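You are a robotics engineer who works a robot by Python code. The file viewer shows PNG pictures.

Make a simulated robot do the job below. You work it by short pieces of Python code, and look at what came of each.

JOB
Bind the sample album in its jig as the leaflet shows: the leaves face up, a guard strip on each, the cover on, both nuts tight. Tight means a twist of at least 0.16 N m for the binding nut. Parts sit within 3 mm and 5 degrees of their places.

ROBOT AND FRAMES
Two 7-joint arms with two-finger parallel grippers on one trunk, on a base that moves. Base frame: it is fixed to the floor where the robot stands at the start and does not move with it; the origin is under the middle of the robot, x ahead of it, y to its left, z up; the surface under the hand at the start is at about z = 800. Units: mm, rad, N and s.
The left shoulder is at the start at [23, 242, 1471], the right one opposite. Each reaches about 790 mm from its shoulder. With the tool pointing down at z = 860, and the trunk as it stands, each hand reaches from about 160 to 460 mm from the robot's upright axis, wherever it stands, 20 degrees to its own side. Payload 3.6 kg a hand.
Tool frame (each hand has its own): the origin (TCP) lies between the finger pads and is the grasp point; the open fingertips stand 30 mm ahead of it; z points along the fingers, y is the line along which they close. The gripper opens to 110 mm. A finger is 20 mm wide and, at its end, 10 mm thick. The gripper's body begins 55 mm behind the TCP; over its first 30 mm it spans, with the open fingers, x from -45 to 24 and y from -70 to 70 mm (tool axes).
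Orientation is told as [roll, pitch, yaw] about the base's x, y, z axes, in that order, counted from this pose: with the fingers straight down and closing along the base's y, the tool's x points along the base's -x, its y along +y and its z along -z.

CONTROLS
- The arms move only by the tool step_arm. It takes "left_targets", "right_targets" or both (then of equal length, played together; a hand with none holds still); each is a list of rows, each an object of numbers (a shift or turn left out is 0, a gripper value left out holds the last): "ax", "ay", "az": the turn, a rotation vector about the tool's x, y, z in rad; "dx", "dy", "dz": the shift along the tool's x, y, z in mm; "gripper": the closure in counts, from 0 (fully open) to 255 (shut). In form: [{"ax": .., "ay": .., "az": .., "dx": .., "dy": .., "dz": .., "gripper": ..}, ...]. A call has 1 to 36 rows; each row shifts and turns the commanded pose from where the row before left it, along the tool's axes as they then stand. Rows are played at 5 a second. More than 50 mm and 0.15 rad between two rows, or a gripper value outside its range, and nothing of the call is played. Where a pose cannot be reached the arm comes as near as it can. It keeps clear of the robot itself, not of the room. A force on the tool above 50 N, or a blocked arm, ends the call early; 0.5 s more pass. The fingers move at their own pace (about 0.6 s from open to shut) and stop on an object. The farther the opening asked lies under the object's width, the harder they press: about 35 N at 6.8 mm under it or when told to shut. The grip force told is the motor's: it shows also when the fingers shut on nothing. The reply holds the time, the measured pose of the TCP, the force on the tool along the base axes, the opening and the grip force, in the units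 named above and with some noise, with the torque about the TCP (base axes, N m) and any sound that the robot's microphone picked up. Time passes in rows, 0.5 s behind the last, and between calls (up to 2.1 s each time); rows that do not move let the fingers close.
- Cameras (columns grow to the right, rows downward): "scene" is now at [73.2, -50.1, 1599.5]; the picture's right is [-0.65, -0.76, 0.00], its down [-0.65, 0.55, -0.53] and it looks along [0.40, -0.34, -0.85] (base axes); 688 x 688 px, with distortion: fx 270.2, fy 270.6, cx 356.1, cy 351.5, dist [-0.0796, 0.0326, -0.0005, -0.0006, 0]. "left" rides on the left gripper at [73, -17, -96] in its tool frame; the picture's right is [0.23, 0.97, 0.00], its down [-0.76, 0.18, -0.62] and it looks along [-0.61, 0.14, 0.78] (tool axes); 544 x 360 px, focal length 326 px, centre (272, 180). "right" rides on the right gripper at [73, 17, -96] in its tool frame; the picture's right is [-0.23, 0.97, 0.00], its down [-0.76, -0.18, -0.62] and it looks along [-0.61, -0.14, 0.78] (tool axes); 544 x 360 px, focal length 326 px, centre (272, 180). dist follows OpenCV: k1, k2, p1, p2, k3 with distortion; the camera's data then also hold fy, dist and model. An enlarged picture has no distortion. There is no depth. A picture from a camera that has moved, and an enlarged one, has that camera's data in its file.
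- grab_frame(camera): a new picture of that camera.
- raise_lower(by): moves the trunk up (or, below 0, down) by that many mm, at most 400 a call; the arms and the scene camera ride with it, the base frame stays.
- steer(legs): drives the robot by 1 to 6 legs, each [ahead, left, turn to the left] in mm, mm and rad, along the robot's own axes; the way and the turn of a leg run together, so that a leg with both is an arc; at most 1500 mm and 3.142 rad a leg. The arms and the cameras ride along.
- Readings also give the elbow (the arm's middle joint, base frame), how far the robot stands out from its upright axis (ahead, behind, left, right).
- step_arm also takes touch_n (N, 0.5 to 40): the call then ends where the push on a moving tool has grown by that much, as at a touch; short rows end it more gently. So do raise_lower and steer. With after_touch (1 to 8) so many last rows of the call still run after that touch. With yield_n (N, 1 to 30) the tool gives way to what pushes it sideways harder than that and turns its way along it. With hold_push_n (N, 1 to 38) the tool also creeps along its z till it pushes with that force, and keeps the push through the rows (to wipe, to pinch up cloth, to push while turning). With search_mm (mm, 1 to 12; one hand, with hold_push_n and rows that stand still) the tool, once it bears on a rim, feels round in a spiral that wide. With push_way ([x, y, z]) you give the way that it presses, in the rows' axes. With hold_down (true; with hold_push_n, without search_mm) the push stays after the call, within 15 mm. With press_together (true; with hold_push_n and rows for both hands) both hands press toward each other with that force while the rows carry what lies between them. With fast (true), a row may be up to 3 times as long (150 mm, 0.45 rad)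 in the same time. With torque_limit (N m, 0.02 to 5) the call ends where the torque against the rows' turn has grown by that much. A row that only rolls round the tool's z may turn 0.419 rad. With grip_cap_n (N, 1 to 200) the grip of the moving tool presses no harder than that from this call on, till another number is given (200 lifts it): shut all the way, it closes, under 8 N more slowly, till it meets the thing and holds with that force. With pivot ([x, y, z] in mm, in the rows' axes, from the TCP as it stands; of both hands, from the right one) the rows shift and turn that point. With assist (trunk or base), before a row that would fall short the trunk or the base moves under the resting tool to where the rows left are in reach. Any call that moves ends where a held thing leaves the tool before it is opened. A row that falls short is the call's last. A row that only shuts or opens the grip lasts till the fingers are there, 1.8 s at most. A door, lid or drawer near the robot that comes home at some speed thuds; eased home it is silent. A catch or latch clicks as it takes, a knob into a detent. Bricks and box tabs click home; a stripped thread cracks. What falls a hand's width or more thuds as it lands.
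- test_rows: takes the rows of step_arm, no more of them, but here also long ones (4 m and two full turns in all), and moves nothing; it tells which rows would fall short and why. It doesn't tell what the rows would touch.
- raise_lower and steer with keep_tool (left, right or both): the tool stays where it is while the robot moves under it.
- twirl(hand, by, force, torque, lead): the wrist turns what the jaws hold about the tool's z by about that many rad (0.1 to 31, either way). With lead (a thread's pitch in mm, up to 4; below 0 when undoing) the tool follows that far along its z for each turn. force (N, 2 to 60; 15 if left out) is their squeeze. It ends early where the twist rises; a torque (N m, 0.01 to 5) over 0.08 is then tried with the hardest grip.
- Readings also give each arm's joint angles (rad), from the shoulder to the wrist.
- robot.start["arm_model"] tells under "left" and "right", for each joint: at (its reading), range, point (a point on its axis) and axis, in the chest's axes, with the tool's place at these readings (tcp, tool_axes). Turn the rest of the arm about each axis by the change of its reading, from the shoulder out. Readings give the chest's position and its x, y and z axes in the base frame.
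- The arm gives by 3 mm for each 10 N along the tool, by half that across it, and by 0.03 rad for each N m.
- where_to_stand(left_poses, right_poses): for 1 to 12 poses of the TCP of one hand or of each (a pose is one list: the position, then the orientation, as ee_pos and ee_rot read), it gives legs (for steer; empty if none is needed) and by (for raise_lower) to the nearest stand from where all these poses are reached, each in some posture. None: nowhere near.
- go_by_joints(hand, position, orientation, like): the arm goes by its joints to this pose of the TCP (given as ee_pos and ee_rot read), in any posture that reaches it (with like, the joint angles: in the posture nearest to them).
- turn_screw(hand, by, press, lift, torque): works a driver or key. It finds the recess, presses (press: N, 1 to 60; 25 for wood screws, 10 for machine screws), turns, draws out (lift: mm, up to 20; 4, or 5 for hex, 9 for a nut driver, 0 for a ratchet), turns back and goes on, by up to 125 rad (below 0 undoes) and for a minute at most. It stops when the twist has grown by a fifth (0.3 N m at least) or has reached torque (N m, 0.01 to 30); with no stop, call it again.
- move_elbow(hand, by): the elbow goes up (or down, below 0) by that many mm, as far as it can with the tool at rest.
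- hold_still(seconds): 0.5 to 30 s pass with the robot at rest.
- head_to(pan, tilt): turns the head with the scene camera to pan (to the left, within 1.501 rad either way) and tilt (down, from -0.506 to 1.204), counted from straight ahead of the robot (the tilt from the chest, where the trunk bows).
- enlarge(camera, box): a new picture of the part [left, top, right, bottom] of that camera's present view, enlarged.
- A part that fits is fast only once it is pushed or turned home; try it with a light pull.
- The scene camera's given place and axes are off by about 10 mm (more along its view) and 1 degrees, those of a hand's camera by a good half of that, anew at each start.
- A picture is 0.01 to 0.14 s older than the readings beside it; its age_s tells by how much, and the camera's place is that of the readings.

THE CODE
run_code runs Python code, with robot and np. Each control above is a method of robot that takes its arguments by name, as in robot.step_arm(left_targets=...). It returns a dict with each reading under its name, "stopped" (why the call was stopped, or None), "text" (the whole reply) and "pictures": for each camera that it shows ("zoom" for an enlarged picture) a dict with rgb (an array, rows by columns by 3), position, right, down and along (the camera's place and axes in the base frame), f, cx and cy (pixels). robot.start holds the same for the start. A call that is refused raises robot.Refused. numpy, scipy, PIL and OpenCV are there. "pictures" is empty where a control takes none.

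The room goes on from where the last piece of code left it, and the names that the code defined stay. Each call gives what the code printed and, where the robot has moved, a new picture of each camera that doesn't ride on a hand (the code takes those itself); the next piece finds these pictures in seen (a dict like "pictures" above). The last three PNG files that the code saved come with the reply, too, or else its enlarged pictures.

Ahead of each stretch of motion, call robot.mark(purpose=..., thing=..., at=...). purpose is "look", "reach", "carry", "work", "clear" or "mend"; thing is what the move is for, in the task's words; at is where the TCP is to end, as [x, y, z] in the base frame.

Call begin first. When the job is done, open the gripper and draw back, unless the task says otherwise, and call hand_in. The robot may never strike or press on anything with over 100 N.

Request:
begin()

```text
The code runs in /workdir/runs/start0.
t: 0.0
left_ee_pos: [346.8, -43.0, 1149.8]
left_ee_rot: [0.0, 0.002, 0.0]
left_ft_force: [-0.5, 0.0, -1.0]
left_torque: [0.02, -0.02, 0.03]
left_finger_gap: 110.0
left_finger_force: 0.0
left_joint angles: [0.834, 0.031, -1.175, 1.658, 1.749, -2.438, 2.278]
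left_elbow: [263.2, 224.6, 1266.5]
right_ee_pos: [368.2, -429.0, 1107.1]
right_ee_rot: [0.0, 0.0, 0.001]
right_ft_force: [0.1, -1.2, -0.2]
right_torque: [0.0, -0.01, -0.01]
right_finger_gap: 109.9
right_finger_force: 0.0
right_joint angles: [0.23, 0.284, 0.354, 1.754, 2.065, 2.847, 1.541]
right_elbow: [114.4, -339.7, 1183.6]
trunk travel left (down, up): [-584.0, 179.0]
robot x, y, heading: [1.9, 0.2, -0.001]
stands out: [414.0, 270.0, 305.0, 499.0]
chest position: [4.3, 0.9, 1470.4]
chest axes: [[1.0, 0.0, -0.0094], [0.0, 1.0, 0.0002], [0.0094, -0.0002, 1.0]]
head pan, tilt: [-0.705, 1.014]
at 0 s; pictures: scene
```

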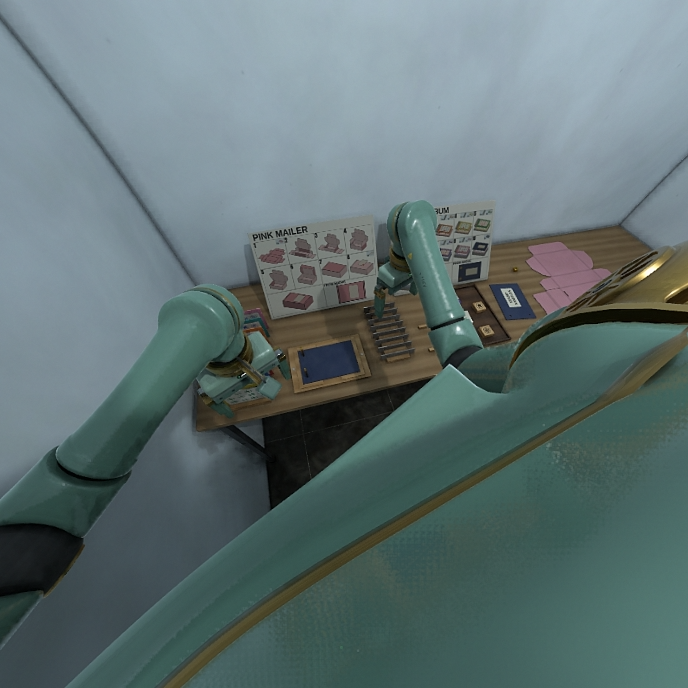

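```python
from PIL import Image
import json
print(robot.start.keys())
print({k:v for k,v in robot.start['pictures']['scene'].items() if k!='rgb'})
print(robot.start['arm_model'])
r=robot.enlarge(camera='scene',box=[410,190,520,300])
r=robot.enlarge(camera='scene',box=[270,290,420,440])
r=robot.enlarge(camera='scene',box=[420,220,580,380])
```

```text
dict_keys(['stopped', 'text', 't', 'left_ee_pos', 'left_ee_rot', 'left_ft_force', 'left_torque', 'left_finger_gap', 'left_finger_force', 'left_joint angles', 'left_elbow', 'right_ee_pos', 'right_ee_rot', 'right_ft_force', 'right_torque', 'right_finger_gap', 'right_finger_force', 'right_joint angles', 'right_elbow', 'trunk travel left (down, up)', 'robot x, y, heading', 'stands out', 'chest position', 'chest axes', 'head pan, tilt', 'pictures', 'arm_model'])
{'position': array([  73.2,  -50.1, 1599.5]), 'right': array([-6.486e-01, -7.611e-01,  1.000e-04]), 'down': array([-0.6462,  0.5506, -0.5283]), 'along': array([ 0.4021, -0.3427, -0.849 ]), 'f': 270.2, 'cx': 356.1, 'cy': 351.5, 'fy': 270.6, 'dist': array([-0.0796,  0.0326, -0.0005, -0.0006,  0.    ]), 'model': 'radial', 'age_s': 0.043}
{'left': {'at': [0.83514, 0.03142, -1.17513, 1.65789, 1.74917, -2.43822, 2.27713], 'range': [[-1.15192, 2.96706], [-0.40143, 2.56563], [-2.56563, 2.56563], [0.03491, 2.51327], [-2.86234, 2.86234], [-2.86234, 2.86234], [-3.00197, 3.00197]], 'point': [[19.5, 173.9, 0.2], [19.5, 242.0, 0.2], [88.9, 244.9, -62.5], [258.9, 224.8, -201.2], [301.0, 138.5, -190.2], [343.0, -42.0, -126.7], [343.5, -42.0, -181.7]], 'axis': [[0.0, -1.0, 0.0002], [0.6708, 0.0001, 0.7416], [-0.7412, -0.0312, 0.6705], [-0.61, -0.3854, -0.6924], [-0.2146, 0.9215, -0.3239], [-0.6636, 0.5619, 0.4939], [-0.0093, 0.0001, 1.0]], 'slides': [False, False, False, False, False, False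, False], 'tcp': [344.7, -42.0, -316.7], 'tool_axes': [[-1.0, -0.0003, -0.0093], [-0.0003, 1.0, -0.0001], [0.0093, -0.0001, -1.0]]}, 'right': {'at': [0.23073, 0.28414, 0.35483, 1.75423, 2.06507, 2.84646, 1.54078], 'range': [[-1.15192, 2.96706], [-0.40143, 2.56563], [-2.56563, 2.56563], [0.03491, 2.51327], [-2.86234, 2.86234], [-2.86234, 2.86234], [-3.00197, 3.00197]], 'point': [[19.5, -173.4, 0.3], [19.5, -241.5, 0.3], [40.1, -267.7, -87.2], [114.0, -338.7, -282.2], [202.1, -374.0, -263.6], [365.7, -428.2, -170.6], [366.2, -428.2, -225.6]], 'axis': [[0.0, -1.0, 0.0002], [-0.9734, 0.0, -0.229], [0.2198, -0.2805, -0.9343], [-0.3984, -0.9001, 0.1765], [0.8354, -0.2767, 0.4749], [0.8701, -0.0254, -0.4922], [0.0092, 0.0001, -1.0]], 'slides': [False, False, False, False, False, False, False], 'tcp': [367.4, -428.2, -360.5], 'tool_axes': [[-1.0, -0.0006, -0.0092], [-0.0006, 1.0, 0.0001], [0.0092, 0.0001, -1.0]]}}
at 0 s; pictures: 002_zoom.png, 003_zoom.png, 004_zoom.png
```

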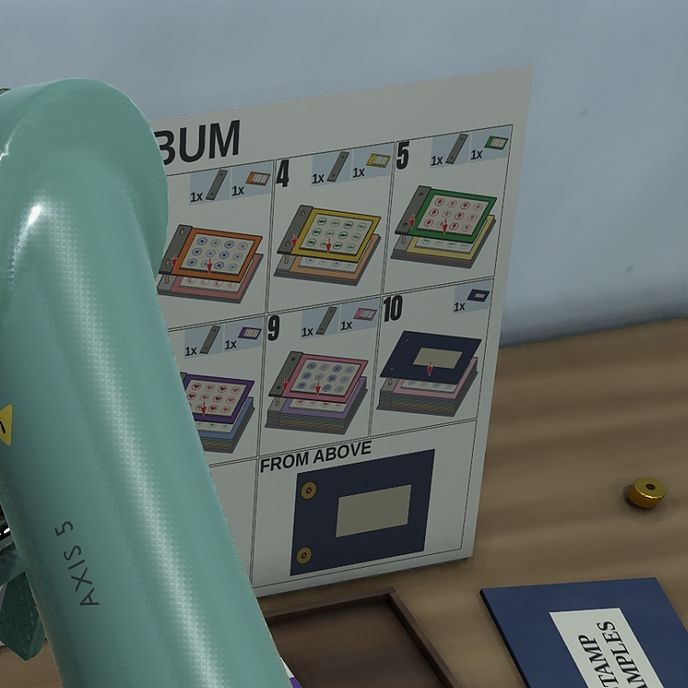

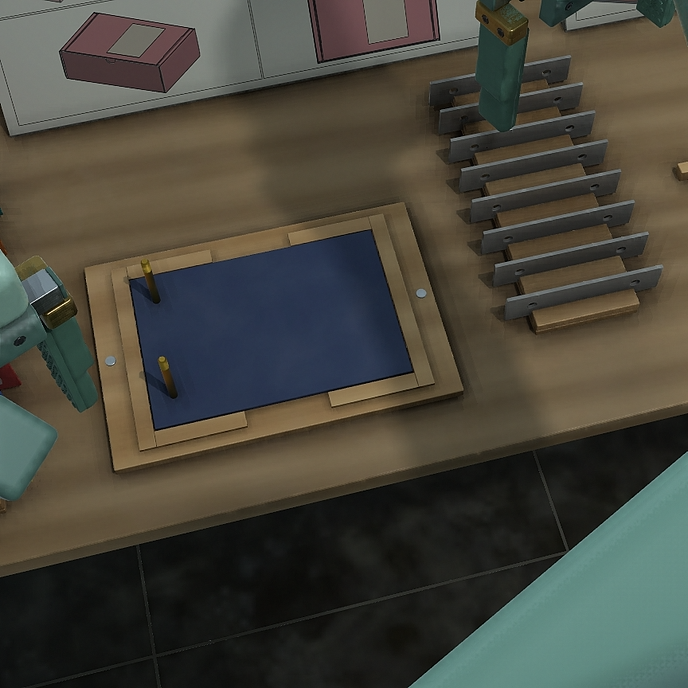

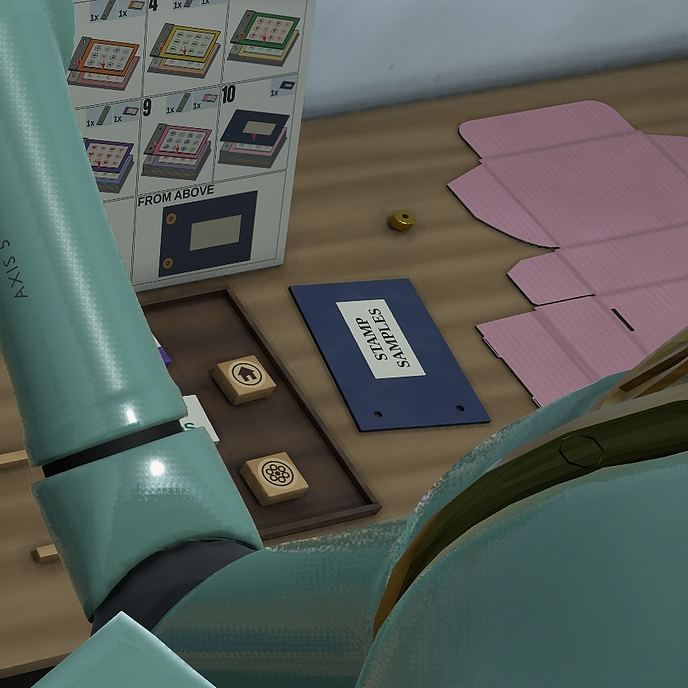

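```python
import cv2
def show(p,name,scale=1):
    im=p['rgb']
    if scale!=1: im=cv2.resize(im,None,fx=scale,fy=scale,interpolation=cv2.INTER_CUBIC)
    Image.fromarray(im).save(name)
def cam(p): return {k:v for k,v in p.items() if k!='rgb'}
rl=robot.grab_frame(camera='left'); rr=robot.grab_frame(camera='right')
print(rl['pictures'].keys())
L0=rl['pictures']['left'];R0=rr['pictures']['right']
print(cam(L0),cam(R0))
z=robot.enlarge(camera='scene',box=[170,290,320,440])['pictures']['zoom']
print(cam(z))
show(L0,'l.png',2);show(R0,'r.png',2);show(z,'z.png')
```

```text
dict_keys(['left'])
{'position': array([ 271.1,  -58.8, 1246.7]), 'right': array([-0.2277,  0.9737,  0.0014]), 'down': array([0.7621, 0.1773, 0.6228]), 'along': array([ 0.6062,  0.143 , -0.7824]), 'f': 326.1, 'cx': 272.0, 'cy': 180.0, 'age_s': 0.044} {'position': array([ 294.5, -410.8, 1202.3]), 'right': array([2.267e-01, 9.740e-01, 6.000e-04]), 'down': array([ 0.7617, -0.1777,  0.623 ]), 'along': array([ 0.607 , -0.1408, -0.7821]), 'f': 326.1, 'cx': 272.0, 'cy': 180.0, 'age_s': 0.036}
{'position': array([  73.2,  -50.1, 1599.5]), 'right': array([-6.486e-01, -7.611e-01,  1.000e-04]), 'down': array([-0.6462,  0.5506, -0.5283]), 'along': array([ 0.4021, -0.3427, -0.849 ]), 'f': 1185.0, 'cx': 846.2, 'cy': 281.5, 'age_s': 0.043}
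at 0 s; pictures: l.png, r.png, z.png
```

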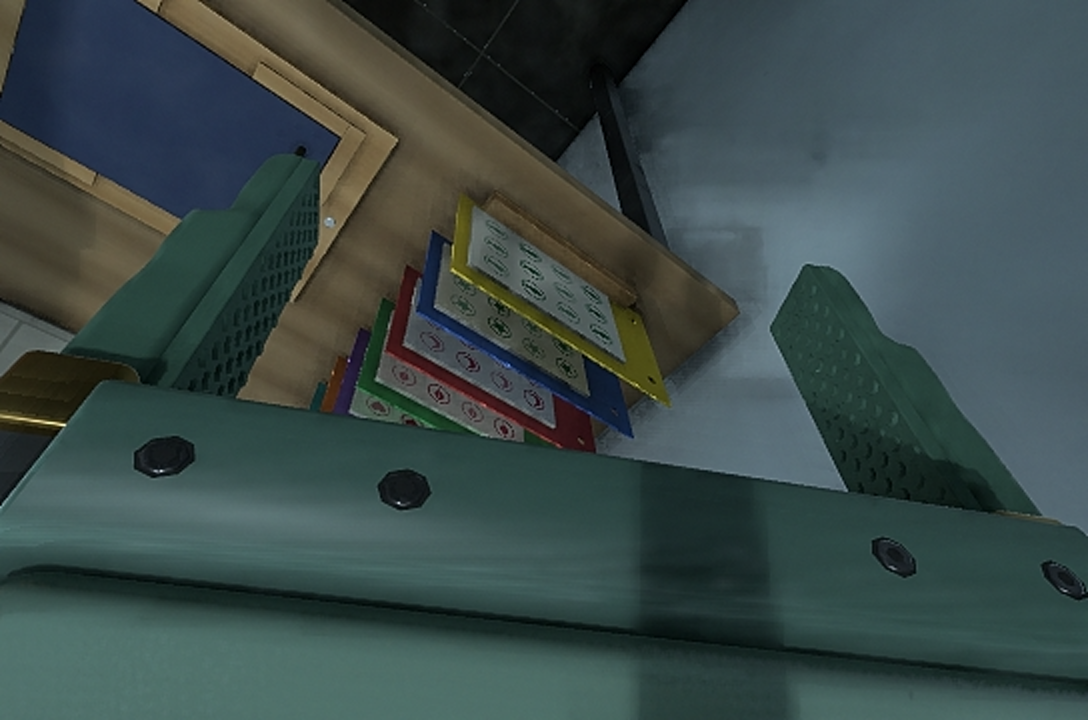

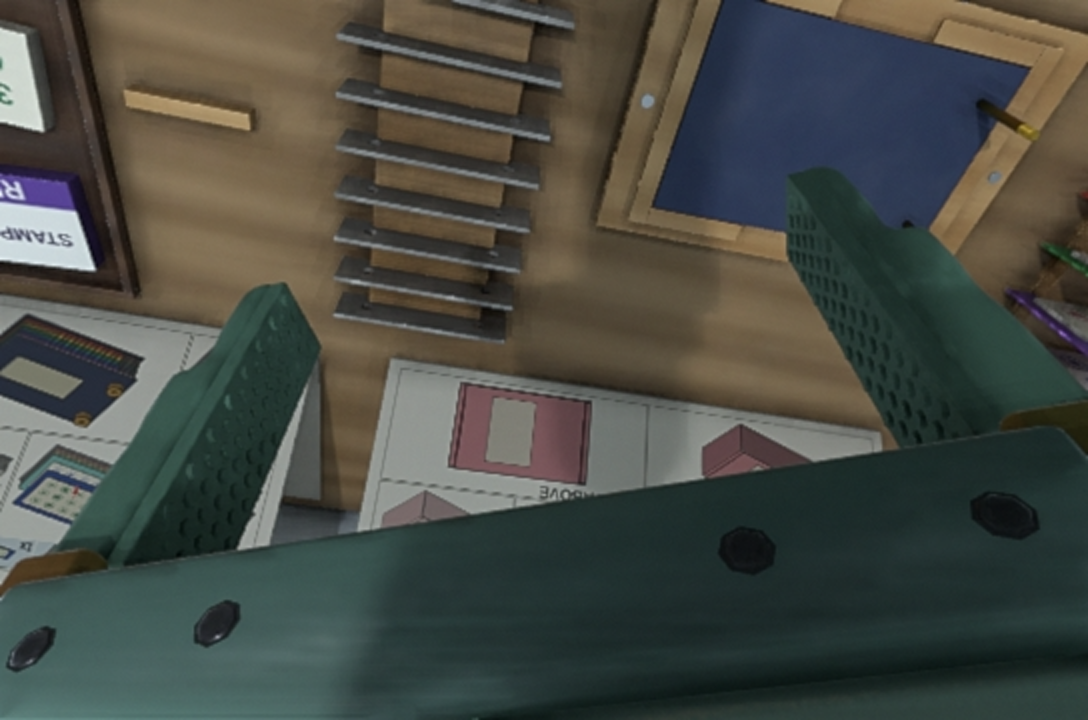

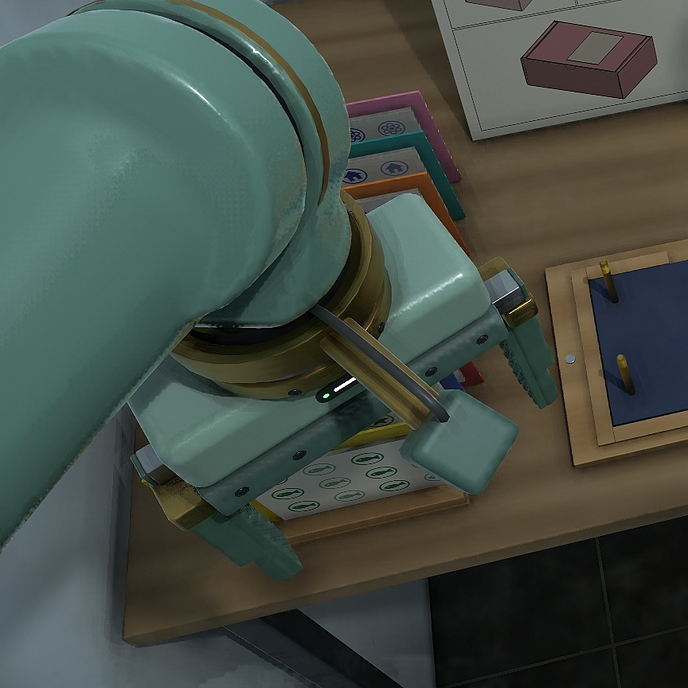

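```python
from scipy.spatial.transform import Rotation as Rot
def ray(p,u,v):
    f=p['f'];fy=p.get('fy',f)
    if 'dist' in p:
        K=np.array([[f,0,p['cx']],[0,fy,p['cy']],[0,0,1.]])
        x,y=cv2.undistortPointsIter(np.array([[[u,v]]],float),K,np.array(p['dist'],float),None,None,(3,100,1e-9))[0,0]
    else: x=(u-p['cx'])/f;y=(v-p['cy'])/fy
    d=x*np.array(p['right'])+y*np.array(p['down'])+np.array(p['along'])
    return np.array(p['position'],float),d/np.linalg.norm(d)
def bp(p,u,v,z=800):
    o,d=ray(p,u,v);return o+d*(z-o[2])/d[2]
def proj(p,X):
    X=np.atleast_2d(np.array(X,float))-p['position']
    c=np.stack([X@p['right'],X@p['down'],X@p['along']],1)
    x=c[:,0]/c[:,2];y=c[:,1]/c[:,2]
    if 'dist' in p:
        k1,k2,p1,p2,k3=p['dist'];r2=x*x+y*y;k=1+k1*r2+k2*r2*r2+k3*r2**3
        x,y=x*k+2*p1*x*y+p2*(r2+2*x*x),y*k+p1*(r2+2*y*y)+2*p2*x*y
    return np.stack([p['f']*x+p['cx'],p.get('fy',p['f'])*y+p['cy']],1)
def tri(obs):
    A=np.zeros((3,3));b=np.zeros(3);rs=[]
    for p,u,v in obs:
        o,d=ray(p,u,v);M=np.eye(3)-np.outer(d,d);A+=M;b+=M@o;rs.append((o,M))
    X=np.linalg.solve(A,b)
    return X,[float(np.linalg.norm(M@(X-o))) for o,M in rs]
np.set_printoptions(precision=2,suppress=True,linewidth=150)
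S0=robot.start['pictures']['scene']
for n,uv in dict(tabFL=(196,431),tabF=(440,376),tabBL=(210,291),tabBR=(621,225),jigFL=(295,392),jigFR=(371,375),jigBR=(358,334),jigBL=(288,348),post1=(304,356),post2=(308,376),stripF=(397,357),stripB=(378,311),cover=(511,302),nut=(514,270),leafl=(465,283)).items():
    print(n,bp(S0,*uv))
Zj=robot.enlarge(camera='scene',box=[270,290,420,440])['pictures']['zoom']
print(tri([(Zj,421,293),(R0,647/2,101/2)]))
print(tri([(Zj,110,360),(R0,994/2,177/2),(L0,330/2,222/2)]))
print(tri([(Zj,110,360),(R0,994/2,177/2)]))
print(tri([(R0,994/2,177/2),(L0,330/2,222/2)]))
a=robot.enlarge(camera='scene',box=[420,290,520,390])
a=robot.enlarge(camera='scene',box=[490,220,640,370])
a=robot.enlarge(camera='right',box=[0,140,170,300])
```

```text
tabFL [550.26 178.53 800.  ]
tabF [ 197.83 -523.09  800.  ]
tabBL [1071.11 -102.14  800.  ]
tabBR [  141.13 -1946.45   800.  ]
jigFL [ 462.62 -124.8   800.  ]
jigFR [ 350.25 -351.03  800.  ]
jigBR [ 504.27 -426.56  800.  ]
jigBL [ 618.77 -199.28  800.  ]
post1 [ 554.76 -223.79  800.  ]
post2 [ 482.48 -189.86  800.  ]
stripF [ 343.38 -465.71  800.  ]
stripB [ 536.77 -556.05  800.  ]
cover [  223.95 -1003.61   800.  ]
nut [  320.2  -1184.96   800.  ]
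leafl [ 412.3  -943.44  800.  ]
(array([ 426.45, -378.4 ,  806.84]), [1.1860588481535734, 1.1860588481535528])
(array([ 529.24, -165.42,  799.58]), [6.648669012616446, 2.866507154197841, 3.898313060668393])
(array([ 529.36, -166.75,  802.96]), [4.646077395053293, 4.64607739505359])
(array([ 527.43, -164.23,  796.27]), [0.35960365311936576, 0.3596036531194409])
at 0 s; pictures: 009_zoom.png, 010_zoom.png, 011_zoom.png
```

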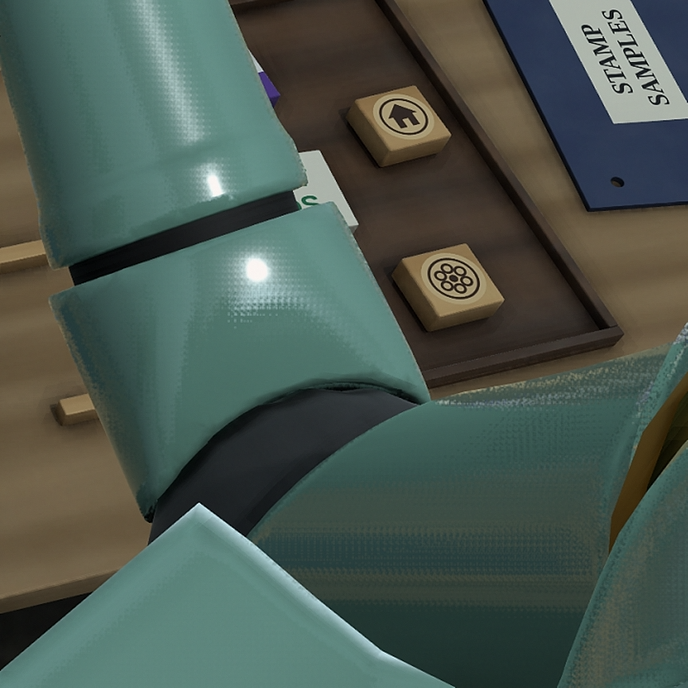

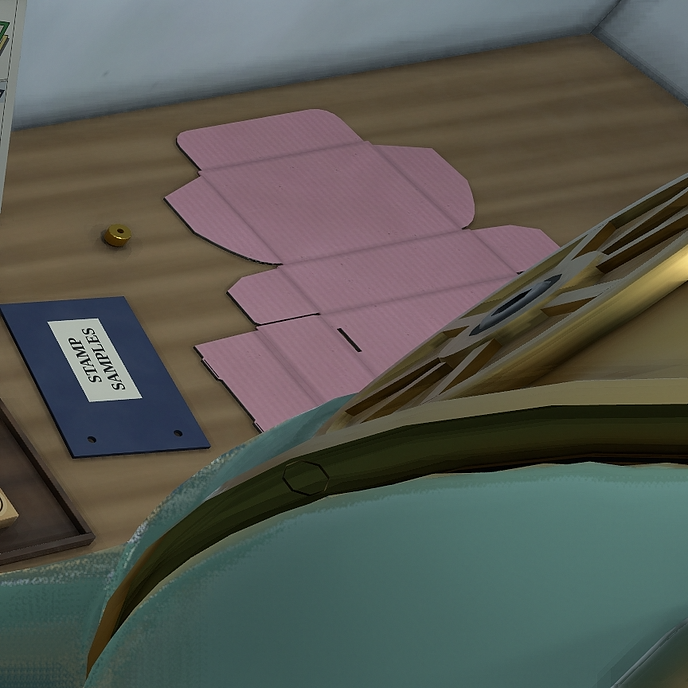

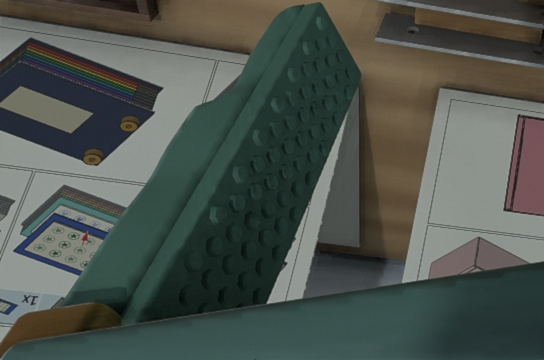

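```python
def zoom(camera,box):
    return robot.enlarge(camera=camera,box=[int(b) for b in box])['pictures']['zoom']
Z1=zoom('scene',[280,325,355,400])
Z2=zoom('scene',[350,295,425,370])
Z3=zoom('left',[200,80,380,240])
print(cam(Z1),cam(Z2),cam(Z3))
```

```text
{'position': array([  73.2,  -50.1, 1599.5]), 'right': array([-0.65, -0.76,  0.  ]), 'down': array([-0.65,  0.55, -0.53]), 'along': array([ 0.4 , -0.34, -0.85]), 'f': 2458.7, 'cx': 698.2, 'cy': 242.7, 'age_s': 0.043} {'position': array([  73.2,  -50.1, 1599.5]), 'right': array([-0.65, -0.76,  0.  ]), 'down': array([-0.65,  0.55, -0.53]), 'along': array([ 0.4 , -0.34, -0.85]), 'f': 2458.7, 'cx': 55.5, 'cy': 518.0, 'age_s': 0.043} {'position': array([ 271.1,  -58.8, 1246.7]), 'right': array([-0.23,  0.97,  0.  ]), 'down': array([0.76, 0.18, 0.62]), 'along': array([ 0.61,  0.14, -0.78]), 'f': 733.8, 'cx': 231.5, 'cy': 225.0, 'age_s': 0.044}
at 0 s; pictures: 012_zoom.png, 013_zoom.png, 014_zoom.png
```

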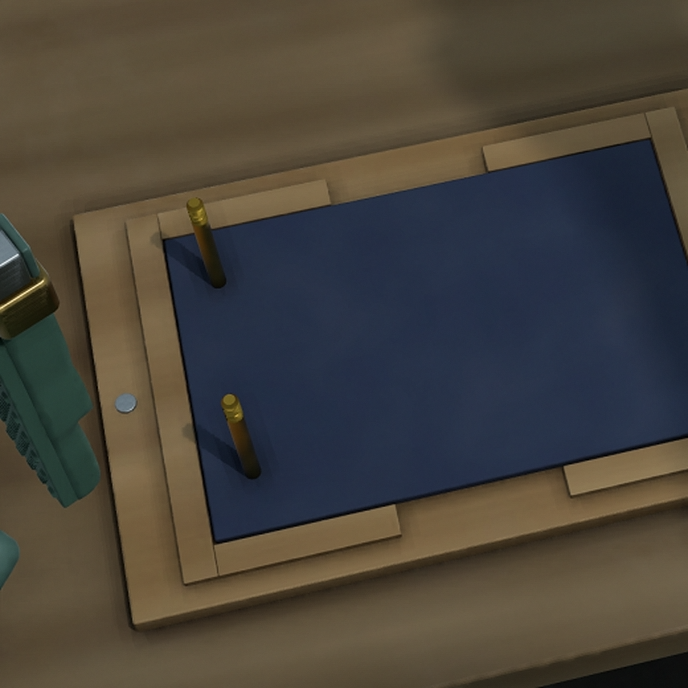

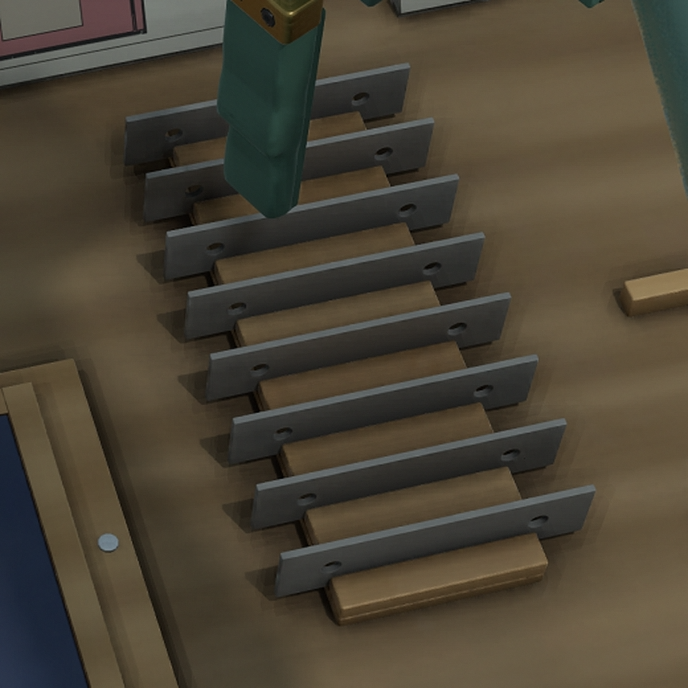

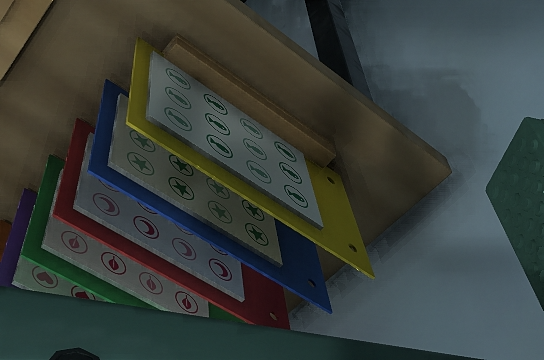

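```python
Z4=zoom('right',[150,0,310,106])
Z5=zoom('right',[440,10,544,130])
Z6=zoom('right',[150,80,310,186])
print(cam(Z4),cam(Z5),Z5['rgb'].shape)
```

```text
{'position': array([ 294.5, -410.8, 1202.3]), 'right': array([0.23, 0.97, 0.  ]), 'down': array([ 0.76, -0.18,  0.62]), 'along': array([ 0.61, -0.14, -0.78]), 'f': 1107.6, 'cx': 414.6, 'cy': 611.3, 'age_s': 0.036} {'position': array([ 294.5, -410.8, 1202.3]), 'right': array([0.23, 0.97, 0.  ]), 'down': array([ 0.76, -0.18,  0.62]), 'along': array([ 0.61, -0.14, -0.78]), 'f': 978.4, 'cx': -272.0, 'cy': 510.0, 'age_s': 0.036} (360, 544, 3)
at 0 s; pictures: 015_zoom.png, 016_zoom.png, 017_zoom.png
```

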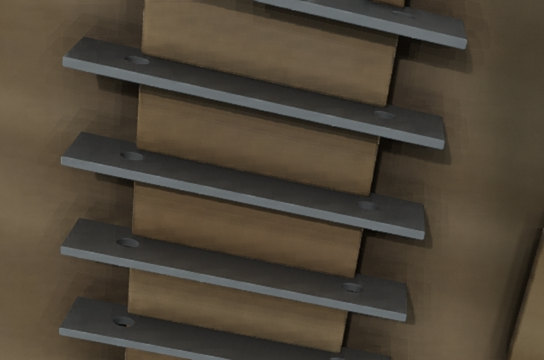

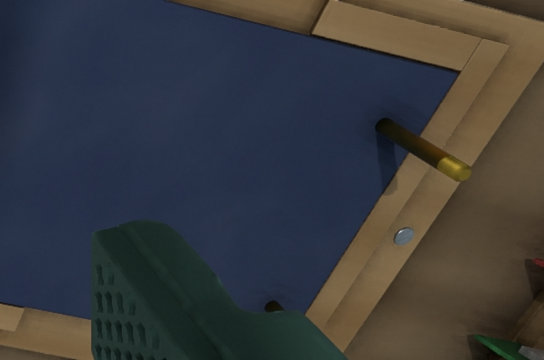

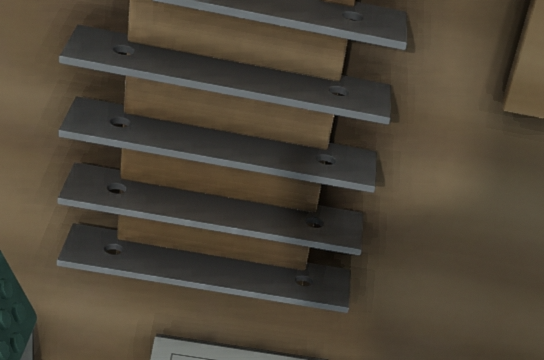

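```python
a=bp(Z1,132,630,803);b=bp(Zj,463,393,803);print(np.arctan2(*(a-b)[[1,0]])-np.pi/2)
TH=-0.465
def T(X,th=None):
    th=TH if th is None else th
    X=np.array(X,float);c,s=np.cos(th),np.sin(th)
    return np.stack([c*X[...,0]+s*X[...,1],-s*X[...,0]+c*X[...,1],X[...,2]],-1)
def B(X,th=None):
    th=TH if th is None else th
    return T(X,-th)
def vert(p,uv_base,uv_top,z):
    P=bp(p,*uv_base,z);o,d=ray(p,*uv_top)
    t=((P-o)[:2]@d[:2])/(d[:2]@d[:2]);Q=o+t*d
    return T(P),T(Q)
print('posts',vert(Z1,(253,472),(230,401),808),vert(Z1,(219,283),(195,204),808))
print('post R',vert(Z5,(384,126),(464,174),803))
print('post tri',tri([(Z1,253,472),(Z5,384,126)]),tri([(Z1,230,401),(Z5,464,174)]))
for n,uv in dict(a=(214,541),b=(165,240),c=(650,141),gap1=(398,505),gap2=(563,466),o=(132,626),o2=(74,214)).items(): print(n,T(bp(Z1,*uv,808)))
print('jig right', T(bp(Zj,413,373,808)),T(bp(Zj,372,230,808)))
print('edge',T(bp(Zj,0,575,797)),T(bp(Zj,688,405,797)))
print('strip',vert(Z2,(275,596),(281,554),800),vert(Z2,(588,533),(595,487),800))
for uv in [(281,554),(256,485),(233,418),(211,354),(188,293),(167,233),(146,174),(126,118),(595,487),(409,65)]: print(T(bp(Z2,*uv,830)))
print(tri([(Z2,126,118),(Z6,349,308)]),tri([(Z2,409,65),(Z6,58,263)]))
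print(tri([(Z2,174,134),(Z6,302,279)]),tri([(Z2,360,97),(Z6,113,248)]))
print('leaf',[T(bp(Z3,*uv,zz)) for uv,zz in [((138,39),803),((340,174),803)]])
print(vert(Z3,(138,39),(127,124),803),vert(Z3,(340,174),(374,278),803))
Zc=zoom('scene',[480,255,550,325])
for uv in [(489,285),(517,283),(536,317),(505,320)]: print(T(bp(S0,*uv,803)))
```

```text
-0.45585339406696934
posts (array([510.27,  48.59, 808.  ]), array([510.33,  48.19, 861.43])) (array([591.8,  49.5, 808. ]), array([591.86,  49.03, 862.48]))
post R (array([505.89,  47.56, 803.  ]), array([505.85,  47.57, 856.95]))
post tri (array([ 475.05, -185.57,  806.91]), [3.0222399787442833, 3.0222399787443592]) (array([ 474.84, -185.75,  860.66]), [2.9228017238978974, 2.9228017238979254])
a [486.63  65.88 808.  ]
b [615.62  66.76 808.  ]
c [ 615.97 -122.32  808.  ]
gap1 [485.     0.42 808.  ]
gap2 [486.13 -59.8  808.  ]
o [461.35  97.83 808.  ]
o2 [635.59  99.02 808.  ]
jig right [ 486.53 -123.45  808.  ] [ 616.39 -123.26  808.  ]
edge [410.07 182.57 797.  ] [ 418.95 -312.94  797.  ]
strip (array([ 517.9 , -202.45,  800.  ]), array([ 517.95, -202.33,  830.54])) (array([ 516.08, -326.33,  800.  ]), array([ 517.93, -323.78,  830.7 ]))
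[ 518.25 -202.47  830.  ]
[ 549.19 -201.99  830.  ]
[ 580.18 -201.97  830.  ]
[ 610.81 -201.95  830.  ]
[ 641.18 -201.15  830.  ]
[ 671.88 -200.97  830.  ]
[ 703.09 -200.65  830.  ]
[ 733.68 -200.31  830.  ]
[ 518.32 -324.07  830.  ]
[ 733.58 -322.06  830.  ]
(array([ 553.8 , -498.24,  844.12]), [2.675119474337288, 2.6751194743374356]) (array([ 492.6 , -592.72,  862.69]), [0.0469736126907303, 0.0469736126907507])
(array([ 544.43, -516.38,  829.89]), [2.1128173991746664, 2.112817399174577]) (array([ 503.71, -579.94,  842.46]), [0.9267324461601143, 0.9267324461603049])
leaf [array([460.59, 151.56, 803.  ]), array([452.1 , 326.19, 803.  ])]
(array([460.59, 151.56, 803.  ]), array([458.76, 155.59, 907.14])) (array([452.1 , 326.19, 803.  ]), array([445.98, 330.35, 917.38]))
[ 755.33 -752.09  803.  ]
[ 739.16 -879.63  803.  ]
[ 555.27 -850.66  803.  ]
[ 570.85 -719.53  803.  ]
at 0 s; pictures: 018_zoom.png
```

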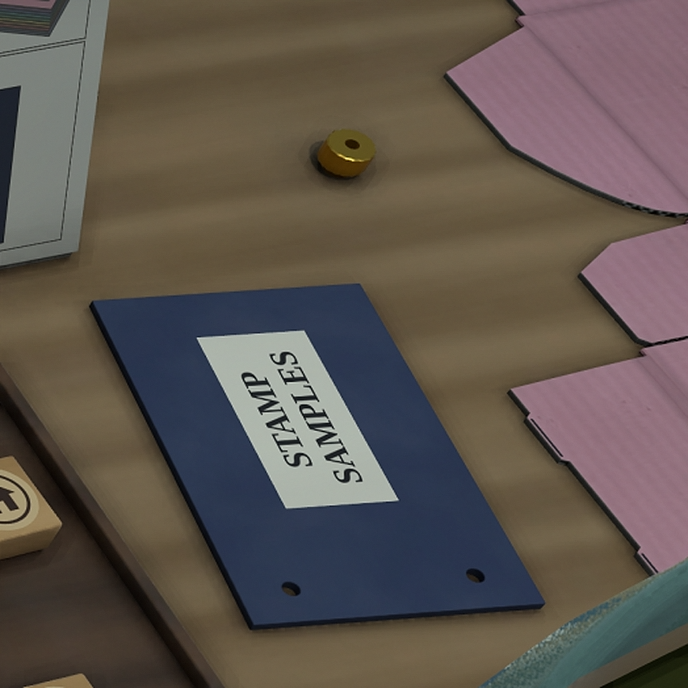

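```python
AM=robot.start['arm_model']
TH=-0.456
def fk(hand,q,full=False):
    m=AM[hand];R=np.eye(3);t=np.zeros(3);pts=[];axs=[]
    for i in range(7):
        a=np.array(m['axis'][i]);a=a/np.linalg.norm(a);p=np.array(m['point'][i])
        pts.append(R@p+t);axs.append(R@a)
        Ri=Rot.from_rotvec(a*(q[i]-m['at'][i])).as_matrix()
        t=t+R@(p-Ri@p);R=R@Ri
    P=R@np.array(m['tcp'])+t;Rt=R@np.array(m['tool_axes']).T
    return (P,Rt,np.array(pts),np.array(axs)) if full else (P,Rt)
R00=np.diag([-1.,1,-1])
def rpy2R(r): return Rot.from_euler('xyz',r).as_matrix()@R00
def R2rpy(R): return Rot.from_matrix(R@R00.T).as_euler('xyz')
def Rz(a): return Rot.from_rotvec([0,0,a]).as_matrix()
def Rx(a): return Rot.from_rotvec([a,0,0]).as_matrix()
def Ry(a): return Rot.from_rotvec([0,a,0]).as_matrix()
def axes(z,x):
    z=np.array(z,float);z/=np.linalg.norm(z);x=np.array(x,float);x-=z*(x@z);x/=np.linalg.norm(x)
    return np.stack([x,np.cross(z,x),z],1)
d=np.radians
def poseB(P,R): return [float(x) for x in list(B(P))+list(R2rpy(Rz(TH)@R))]
def leafgrip(al): return axes([0,np.cos(al),-np.sin(al)],[0,0,1])
def leafplace(al,tilt): return Rx(-tilt)@Ry(np.pi/2)@leafgrip(al)
al=d(25)
print(leafplace(al,d(13)))
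RP=[poseB([450,150,915],leafgrip(al)),poseB([690,150,915],leafgrip(al)),poseB([605,-120,885],leafplace(al,d(13))),
    poseB([518,-262,845],axes([0,0,-1],[0,1,0])),poseB([734,-262,845],axes([0,0,-1],[0,1,0])),poseB([520,20,950],axes([0,1,0],[1,0,0]))]
LP=[poseB([550,49,850],R00),poseB([550,49,1000],R00)]
print(robot.where_to_stand(left_poses=LP,right_poses=RP))
for p in RP: print(robot.where_to_stand(right_poses=[p])['text'])
```

```text
[[ 0.91  0.   -0.42]
 [ 0.41 -0.22  0.88]
 [-0.1  -0.97 -0.2 ]]
{'stopped': None, 'text': 'legs: [[225.0, -150.0, 0.0]]\nby: -200.0', 'legs': [[225.0, -150.0, 0.0]], 'by': -200.0, 'pictures': {}}
legs: []
by: -200.0
legs: []
by: -500.0
legs: []
by: -500.0
legs: []
by: -200.0
legs: [[75.0, -75.0, 0.0]]
by: -300.0
legs: []
by: -300.0
at 0 s; pictures: scene
```

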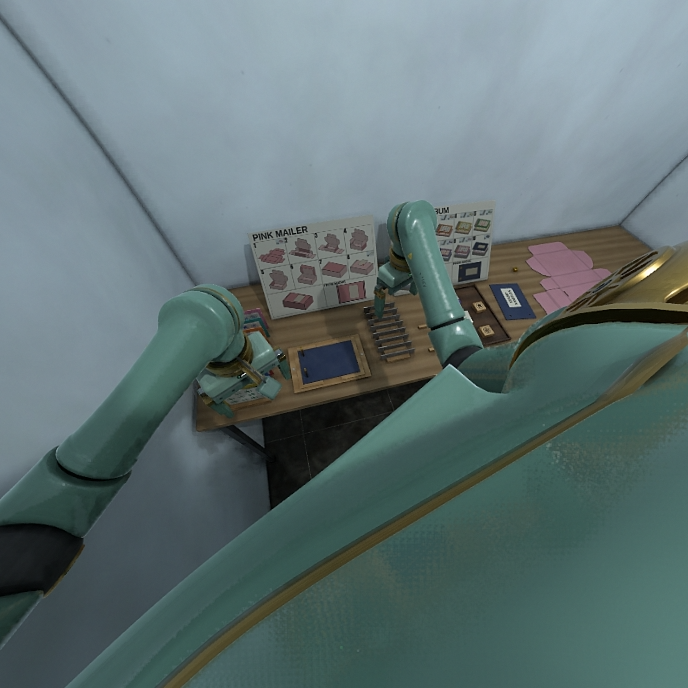

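```python
from scipy.optimize import least_squares
def ik(hand,P,R,q0,w=0.02):
    rg=np.array(AM[hand]['range']);lo=rg[:,0]+0.05;hi=rg[:,1]-0.05
    q0=np.clip(q0,lo+1e-3,hi-1e-3)
    def f(q):
        p,r=fk(hand,q)
        return np.r_[(p-P)/100,Rot.from_matrix(r@R.T).as_rotvec(),w*(q-q0)]
    s=least_squares(f,q0,bounds=(lo,hi));e=f(s.x)
    return s.x,np.linalg.norm(e[:3])*100,np.linalg.norm(e[3:6])
qR=np.array(robot.start['right_joint angles']);qL=np.array(robot.start['left_joint angles'])
poses={'leafN':([450,150,915],leafgrip(al)),'leafF':([690,150,915],leafgrip(al)),'place':([605,-120,885],leafplace(al,d(13))),
 'hand':([520,20,950],axes([0,1,0],[1,0,0])),
 'stripN+':([518,-262,845],axes([0,0,-1],[0,1,0])),'stripF+':([734,-262,845],axes([0,0,-1],[0,1,0])),
 'stripN-':([518,-262,845],axes([0,0,-1],[0,-1,0])),'stripF-':([734,-262,845],axes([0,0,-1],[0,-1,0]))}
for C in ([200,-20,1220],[240,-20,1250],[240,40,1200]):
    print(C)
    for n,(P,R) in poses.items():
        q,ep,er=ik('right',np.array(P)-C,R,qR,0.005)
        print('  ',n,q,round(ep,1),round(er,3),fk('right',q,True)[2][3]+C)
```

```text
[200, -20, 1220]
   leafN [ 0.18 -0.35 -0.33  1.52  2.81  2.81  2.95] 70.2 1.109 [ 298.21 -145.23  940.17]
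   leafF [ 0.98 -0.35  2.52  0.08  1.86  1.54  2.95] 31.4 0.798 [ 454.47 -170.05 1034.26]
   place [ 1.41 -0.35  2.41  1.36  0.58  2.81  2.95] 32.4 0.768 [ 511.44 -172.22 1149.66]
   hand [ 0.16 -0.35 -0.03  1.84  2.81  2.81 -0.91] 14.6 0.507 [ 294.75 -153.22  936.05]
   stripN+ [ 0.08 -0.35  0.26  2.09  1.49  2.81  2.95] 2.6 0.07 [ 270.73 -161.24  927.88]
   stripF+ [ 0.94 -0.35  1.02  1.14  1.71  2.16  2.95] 20.9 0.495 [ 472.07 -177.38 1055.02]
   stripN- [ 0.08  0.4  -0.28  2.09  2.43  2.72  0.88] 0.0 0.0 [ 272.02 -376.05  933.41]
   stripF- [ 0.72 -0.01  0.01  1.06  2.34  2.23  0.77] 0.0 0.0 [ 446.13 -260.2  1003.91]
[240, -20, 1250]
   leafN [ 0.05 -0.35 -0.33  1.53  2.81  2.81  2.95] 69.0 1.063 [ 301.87 -145.17  962.45]
   leafF [ 0.91 -0.35  2.52  0.08  1.79  1.6   2.95] 32.2 0.747 [ 480.61 -170.05 1047.99]
   place [ 1.32 -0.35  2.43  1.38  0.57  2.81  2.95] 27.9 0.672 [ 544.47 -171.95 1155.65]
   hand [ 0.02 -0.35 -0.05  1.87  2.81  2.81 -1.01] 14.2 0.506 [ 294.41 -152.84  958.48]
   stripN+ [-0.03 -0.35  0.29  2.11  1.55  2.81  2.95] 4.0 0.11 [ 278.63 -161.85  953.84]
   stripF+ [ 0.79 -0.35  0.88  1.23  1.73  2.28  2.95] 19.5 0.451 [ 485.45 -175.2  1051.1 ]
   stripN- [-0.1   0.32 -0.21  2.15  2.42  2.57  0.91] 0.0 0.0 [ 256.95 -355.14  951.28]
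   stripF- [ 0.55  0.02 -0.03  1.25  2.37  2.25  0.78] 0.0 0.0 [ 446.75 -267.68  999.13]
[240, 40, 1200]
   leafN [-0.11 -0.35 -0.25  1.88  2.81  2.81  2.95] 45.2 0.981 [256.42 -87.3  908.52]
   leafF [ 1.15 -0.35  2.52  0.35  1.41  2.08  2.95] 26.3 0.697 [ 523.17 -110.04 1057.83]
   place [ 1.48 -0.33  2.36  1.53  0.37  2.81  2.95] 22.2 0.569 [ 558.35 -120.72 1151.81]
   hand [-0.05 -0.35  0.03  2.2   2.81  2.81 -0.84] 1.0 0.433 [274.15 -95.02 905.96]
   stripN+ [ 0.03 -0.35  0.42  2.28  1.5   2.81  2.81] 2.7 0.073 [ 294.09 -105.31  904.1 ]
   stripF+ [ 0.71 -0.1   0.44  1.26  1.56  2.81  2.95] 17.3 0.214 [ 483.53 -181.95  982.09]
   stripN- [-0.08  0.54 -0.08  2.25  2.56  2.73  0.83] 0.0 0.0 [ 266.62 -360.46  930.36]
   stripF- [ 0.59  0.21 -0.08  1.34  2.4   2.49  0.63] 0.0 0.0 [ 453.72 -263.47  962.34]
at 0 s; pictures: none, as the robot has not moved
```

```python
import time
def _prep(hand):
    m=AM[hand];A=np.array(m['axis']);A/=np.linalg.norm(A,axis=1)[:,None]
    K=[np.array([[0,-a[2],a[1]],[a[2],0,-a[0]],[-a[1],a[0],0]]) for a in A]
    U,_,Vt=np.linalg.svd(np.array(m['tool_axes']).T)
    return dict(A=A,K=K,K2=[k@k for k in K],P=np.array(m['point']),at=np.array(m['at']),tcp=np.array(m['tcp']),Rt=U@Vt,rg=np.array(m['range']))
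MM={h:_prep(h) for h in('left','right')}
I3=np.eye(3)
def fk(hand,q,full=False):
    m=MM[hand];R=I3;t=np.zeros(3);pts=np.zeros((7,3));axs=np.zeros((7,3));dq=q-m['at']
    for i in range(7):
        p=m['P'][i];pts[i]=R@p+t;axs[i]=R@m['A'][i]
        Ri=I3+np.sin(dq[i])*m['K'][i]+(1-np.cos(dq[i]))*m['K2'][i]
        t=t+R@(p-Ri@p);R=R@Ri
    P=R@m['tcp']+t;Rt=R@m['Rt']
    return (P,Rt,pts,axs) if full else (P,Rt)
def rv(R): return cv2.Rodrigues(np.ascontiguousarray(R))[0][:,0]
def ik(hand,P,R,q0,it=60,mg=0.04,center=0.0):
    rg=MM[hand]['rg'];lo=rg[:,0]+mg;hi=rg[:,1]-mg;q=np.clip(np.array(q0,float),lo,hi)
    for k in range(it):
        p,r,pts,axs=fk(hand,q,True)
        e=np.r_[(P-p)/300,rv(R@r.T)]
        if np.linalg.norm(e)<1e-4 and (center==0 or k>3): break
        J=np.r_[np.cross(axs,p-pts).T/300,axs.T]
        free=np.ones(7)
        for _ in range(3):
            Jf=J*free;Ji=Jf.T@np.linalg.inv(Jf@Jf.T+1e-3*np.eye(6));dq=Ji@e
            if center and k<3:
                g=-(1/(hi+mg-q)**2-1/(q-lo+mg)**2);g=np.clip(g*center,-.05,.05)*free;dq=dq+(g-Ji@(Jf@g))
            bad=((q>=hi-1e-9)&(dq>0))|((q<=lo+1e-9)&(dq<0))
            if not bad.any(): break
            free[bad]=0
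        n=np.abs(dq).max()
        if n>0.4: dq*=0.4/n
        q=np.clip(q+dq,lo,hi)
    p,r=fk(hand,q)
    return q,np.linalg.norm(P-p),np.linalg.norm(rv(R@r.T))
rng=np.random.default_rng(0)
def allik(hand,P,R,n=40):
    rg=MM[hand]['rg'];out=[]
    for i in range(n):
        q0=rng.uniform(rg[:,0],rg[:,1]);q0[:4]=[rng.uniform(-.3,1.3),rng.uniform(0,1.3),rng.uniform(-1.3,1.3),1.5]
        q,ep,er=ik(hand,P,R,q0)
        if ep<1 and er<.01: out.append(q)
    return out
C=np.array([230,0,1230])
for n,(P,R) in poses.items():
    s=allik('right',np.array(P)-C,R,30)
    print(n,len(s))
    s.sort(key=lambda q:(np.sign(q[5]),q[2]))
    for q in s[::max(1,len(s)//7)]: print('    ',q,fk('right',q,True)[2][3]+C)
print(np.array(fk('right',np.zeros(7),True)[2]),fk('right',np.zeros(7),True)[3],fk('right',np.zeros(7)))
```

```text
leafN 22
     [ 1.35  0.09 -2.23  1.98 -0.39 -0.54 -1.18] [ 551.12 -247.93 1145.59]
     [ 0.64  0.32 -1.51  1.98  0.81 -0.63 -2.96] [ 434.68 -311.13  987.29]
     [-0.25 -0.24 -0.59  1.98  1.12 -1.59  2.51] [ 197.75 -150.72  934.89]
     [ 1.19  0.2  -2.06  1.98  2.8   0.45  1.23] [ 532.68 -278.5  1101.33]
     [ 0.71  0.32 -1.57  1.98 -2.69  0.59 -0.03] [ 447.73 -311.63  997.97]
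     [-0.12 -0.08 -0.73  1.98 -2.81  1.4  -1.31] [ 233.19 -198.76  920.31]
     [-0.13 -0.08 -0.72  1.98 -2.82  1.41 -1.33] [ 231.07 -196.32  920.77]
     [-0.13 -0.09 -0.72  1.98 -2.82  1.42 -1.33] [ 230.43 -195.58  920.92]
leafF 22
     [ 1.43 -0.03 -2.27  1.08 -2.4  -0.56  1.08] [ 555.25 -210.29 1169.15]
     [ 1.35  0.03 -2.09  1.08 -2.79 -0.51  1.29] [ 551.49 -225.1  1148.3 ]
     [ 0.92  0.08 -1.26  1.08  2.11 -0.8   2.16] [ 503.64 -237.53 1047.03]
     [ 0.54 -0.3  -0.31  1.08  1.41 -1.49  2.29] [ 425.54 -139.84  991.84]
     [ 0.53 -0.36 -0.21  1.08  1.34 -1.56  2.28] [ 419.63 -125.62  994.05]
     [ 1.14  0.1  -1.69  1.08 -0.77  0.56 -1.6 ] [ 533.27 -243.07 1097.38]
     [ 0.69 -0.07 -0.78  1.08 -2.05  1.14 -1.47] [ 462.18 -200.6  1003.84]
     [ 0.58 -0.22 -0.46  1.08 -2.42  1.38 -1.62] [ 436.12 -161.24  991.72]
place 20
     [ 1.32  0.52 -2.31  1.15 -2.52 -1.53  2.83] [ 517.13 -378.13 1141.43]
     [ 0.41  0.21 -0.18  1.15  2.58 -2.5  -2.17] [ 398.46 -301.19  961.16]
     [ 1.37 -0.29  2.44  1.15 -0.4  -2.65  2.96] [ 543.63 -171.56 1147.93]
     [ 1.38 -0.27  2.46  1.15 -0.45 -2.61  2.93] [ 544.98 -174.58 1150.3 ]
     [ 1.36  0.48 -2.42  1.15 -0.17  1.55 -1.27] [ 524.33 -368.99 1150.27]
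     [ 0.82  0.62 -1.3   1.15 -1.14  1.67 -0.8 ] [ 451.48 -401.02 1051.56]
     [ 0.5   0.42 -0.58  1.15 -1.9   2.08 -0.77] [ 410.51 -354.39  986.33]
     [ 0.45  0.34 -0.4   1.15 -2.14  2.24 -0.84] [ 403.74 -333.66  973.58]
     [ 0.44  0.3  -0.33  1.15 -2.25  2.31 -0.88] [ 401.56 -323.85  968.99]
     [ 1.33 -0.32  2.34  1.15  0.47  2.82 -2.54] [ 538.61 -161.94 1139.34]
hand 17
     [ 0.58  0.7  -1.33  1.9   2.81 -0.49  2.85] [ 395.45 -421.82 1019.65]
     [ 0.54  0.7  -1.29  1.9   2.75 -0.5   2.91] [ 389.82 -420.32 1014.61]
     [ 0.52  0.69 -1.26  1.9   2.7  -0.52  2.96] [ 385.52 -418.99 1010.79]
     [ 0.08  0.42 -0.65  1.9   2.11 -1.   -2.71] [ 295.89 -353.03  941.17]
     [ 0.88  0.71 -1.71  1.9   0.16  0.46 -1.16] [ 443.11 -424.23 1065.02]
     [ 0.52  0.69 -1.27  1.9  -0.7   0.52 -0.46] [ 386.42 -419.3  1011.6 ]
     [ 0.46  0.67 -1.18  1.9  -0.85  0.56 -0.36] [ 374.57 -414.96 1001.27]
     [-0.14 -0.11 -0.15  1.9  -2.27  1.77 -0.34] [ 234.05 -203.83  919.61]
     [-0.16 -0.36  0.05  1.9  -2.64  2.15 -0.6 ] [ 233.12 -132.97  936.81]
stripN+ 13
     [-0.03 -0.3   0.27  2.17  0.91 -2.79  2.37] [ 269.62 -157.6   929.07]
     [-0.03 -0.3   0.27  2.17  0.91 -2.78  2.36] [ 269.99 -156.32  929.45]
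     [-0.02 -0.32  0.29  2.17  0.86 -2.76  2.3 ] [ 272.01 -149.77  931.53]
     [-0.02 -0.33  0.29  2.17  0.85 -2.75  2.3 ] [ 272.07 -149.55  931.6 ]
     [ 1.71  0.85 -2.52  2.17 -2.31  0.98 -0.37] [ 470.31 -463.74 1237.05]
     [ 0.81  1.08 -1.42  2.17 -2.64  1.61 -0.92] [ 378.33 -502.73 1114.75]
     [ 0.58  1.04 -1.14  2.17 -2.74  1.75 -1.05] [ 358.25 -497.87 1086.65]
     [ 0.54  1.03 -1.1   2.17 -2.77  1.77 -1.08] [ 354.62 -496.45 1081.51]
     [ 0.48  1.02 -1.02  2.17 -2.8   1.82 -1.12] [ 348.38 -493.6  1072.64]
     [ 0.44  1.   -0.98  2.17 -2.82  1.84 -1.15] [ 345.03 -491.84 1067.85]
     [ 0.01  0.61 -0.34  2.17  2.82  2.42 -1.88] [ 278.82 -410.95  968.36]
     [ 0.01  0.6  -0.34  2.17  2.82  2.42 -1.88] [ 278.6  -410.43  968.  ]
     [ 0.    0.6  -0.34  2.17  2.81  2.43 -1.89] [ 277.98 -408.96  966.99]
stripF+ 22
     [ 1.64  0.44 -2.47  1.24  2.26 -0.93  2.4 ] [ 540.33 -358.14 1227.44]
     [ 0.62  0.22 -0.26  1.24  1.15 -2.26  2.56] [ 449.75 -301.65  996.92]
     [ 0.6  -0.03  0.12  1.24  0.75 -2.31  2.32] [ 449.43 -235.07  989.11]
     [ 0.7  -0.31  0.58  1.24  0.16 -2.14  1.9 ] [ 462.9  -162.47 1014.9 ]
     [ 1.66  0.41 -2.53  1.24 -1.3   0.89 -1.25] [ 542.82 -351.74 1232.96]
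     [ 0.87  0.55 -0.99  1.24 -2.75  1.85 -1.63] [ 473.33 -384.56 1064.09]
     [ 0.64  0.28 -0.36  1.24  2.79  2.22 -2.12] [ 451.6  -317.26 1003.13]
     [ 1.66 -0.33  2.53  1.24  0.82  0.89 -2.44] [ 551.32 -157.34 1233.6 ]
stripN- 24
     [ 0.77  1.07 -1.37  2.17  1.46 -1.63  0.04] [ 375.05 -502.23 1110.1 ]
     [ 0.08  0.73 -0.47  2.17  1.51 -2.25 -0.02] [ 294.11 -440.53  992.43]
     [-0.03 -0.29  0.26  2.17  0.93 -2.8  -0.76] [ 268.96 -159.65  928.46]
     [-0.02 -0.31  0.28  2.17  0.88 -2.77 -0.81] [ 270.76 -153.54  930.31]
     [-0.02 -0.32  0.29  2.17  0.86 -2.76 -0.83] [ 271.81 -150.18  931.39]
     [-0.01 -0.34  0.3   2.17  0.82 -2.74 -0.88] [ 273.48 -145.01  933.15]
     [ 0.49  1.02 -1.03  2.17 -2.8   1.81  2.03] [ 349.41 -494.06 1074.03]
     [ 0.45  1.01 -0.99  2.17 -2.82  1.83  2.  ] [ 345.88 -492.25 1068.99]
stripF- 21
     [ 1.65  0.43 -2.49  1.24  2.28 -0.92 -0.75] [ 541.1  -356.24 1229.13]
     [ 0.8   0.5  -0.83  1.24  1.49 -1.95 -0.47] [ 466.86 -372.95 1046.82]
     [ 0.7  -0.3   0.57  1.24  0.16 -2.14 -1.23] [ 462.63 -163.13 1014.39]
     [ 0.96  0.59 -1.15  1.24 -2.6   1.75  1.6 ] [ 480.23 -393.13 1082.1 ]
     [ 0.86  0.55 -0.96  1.24 -2.78  1.86  1.49] [ 472.3  -382.99 1061.39]
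     [ 0.84  0.53 -0.92  1.24 -2.82  1.89  1.47] [ 470.57 -380.1  1056.78]
     [ 0.61 -0.1   0.22  1.24  2.09  2.29  0.56] [ 451.25 -217.06  991.79]
[[  19.5  -173.4     0.3 ]
 [  19.5  -241.5     0.3 ]
 [  19.54 -241.45  -93.33]
 [  48.72 -241.54 -311.68]
 [  19.56 -241.51 -403.89]
 [  19.64 -241.56 -599.73]
 [  19.66 -241.57 -654.73]] [[ 0.   -1.    0.  ]
 [-1.    0.   -0.  ]
 [ 0.   -0.   -1.  ]
 [ 0.   -1.    0.  ]
 [ 0.   -0.   -1.  ]
 [ 0.   -0.87 -0.5 ]
 [ 0.   -0.   -1.  ]] (array([  19.68, -241.62, -789.63]), array([[-1., -0.,  0.],
       [-0.,  1., -0.],
       [-0., -0., -1.]]))
at 0 s; pictures: none, as the robot has not moved
```

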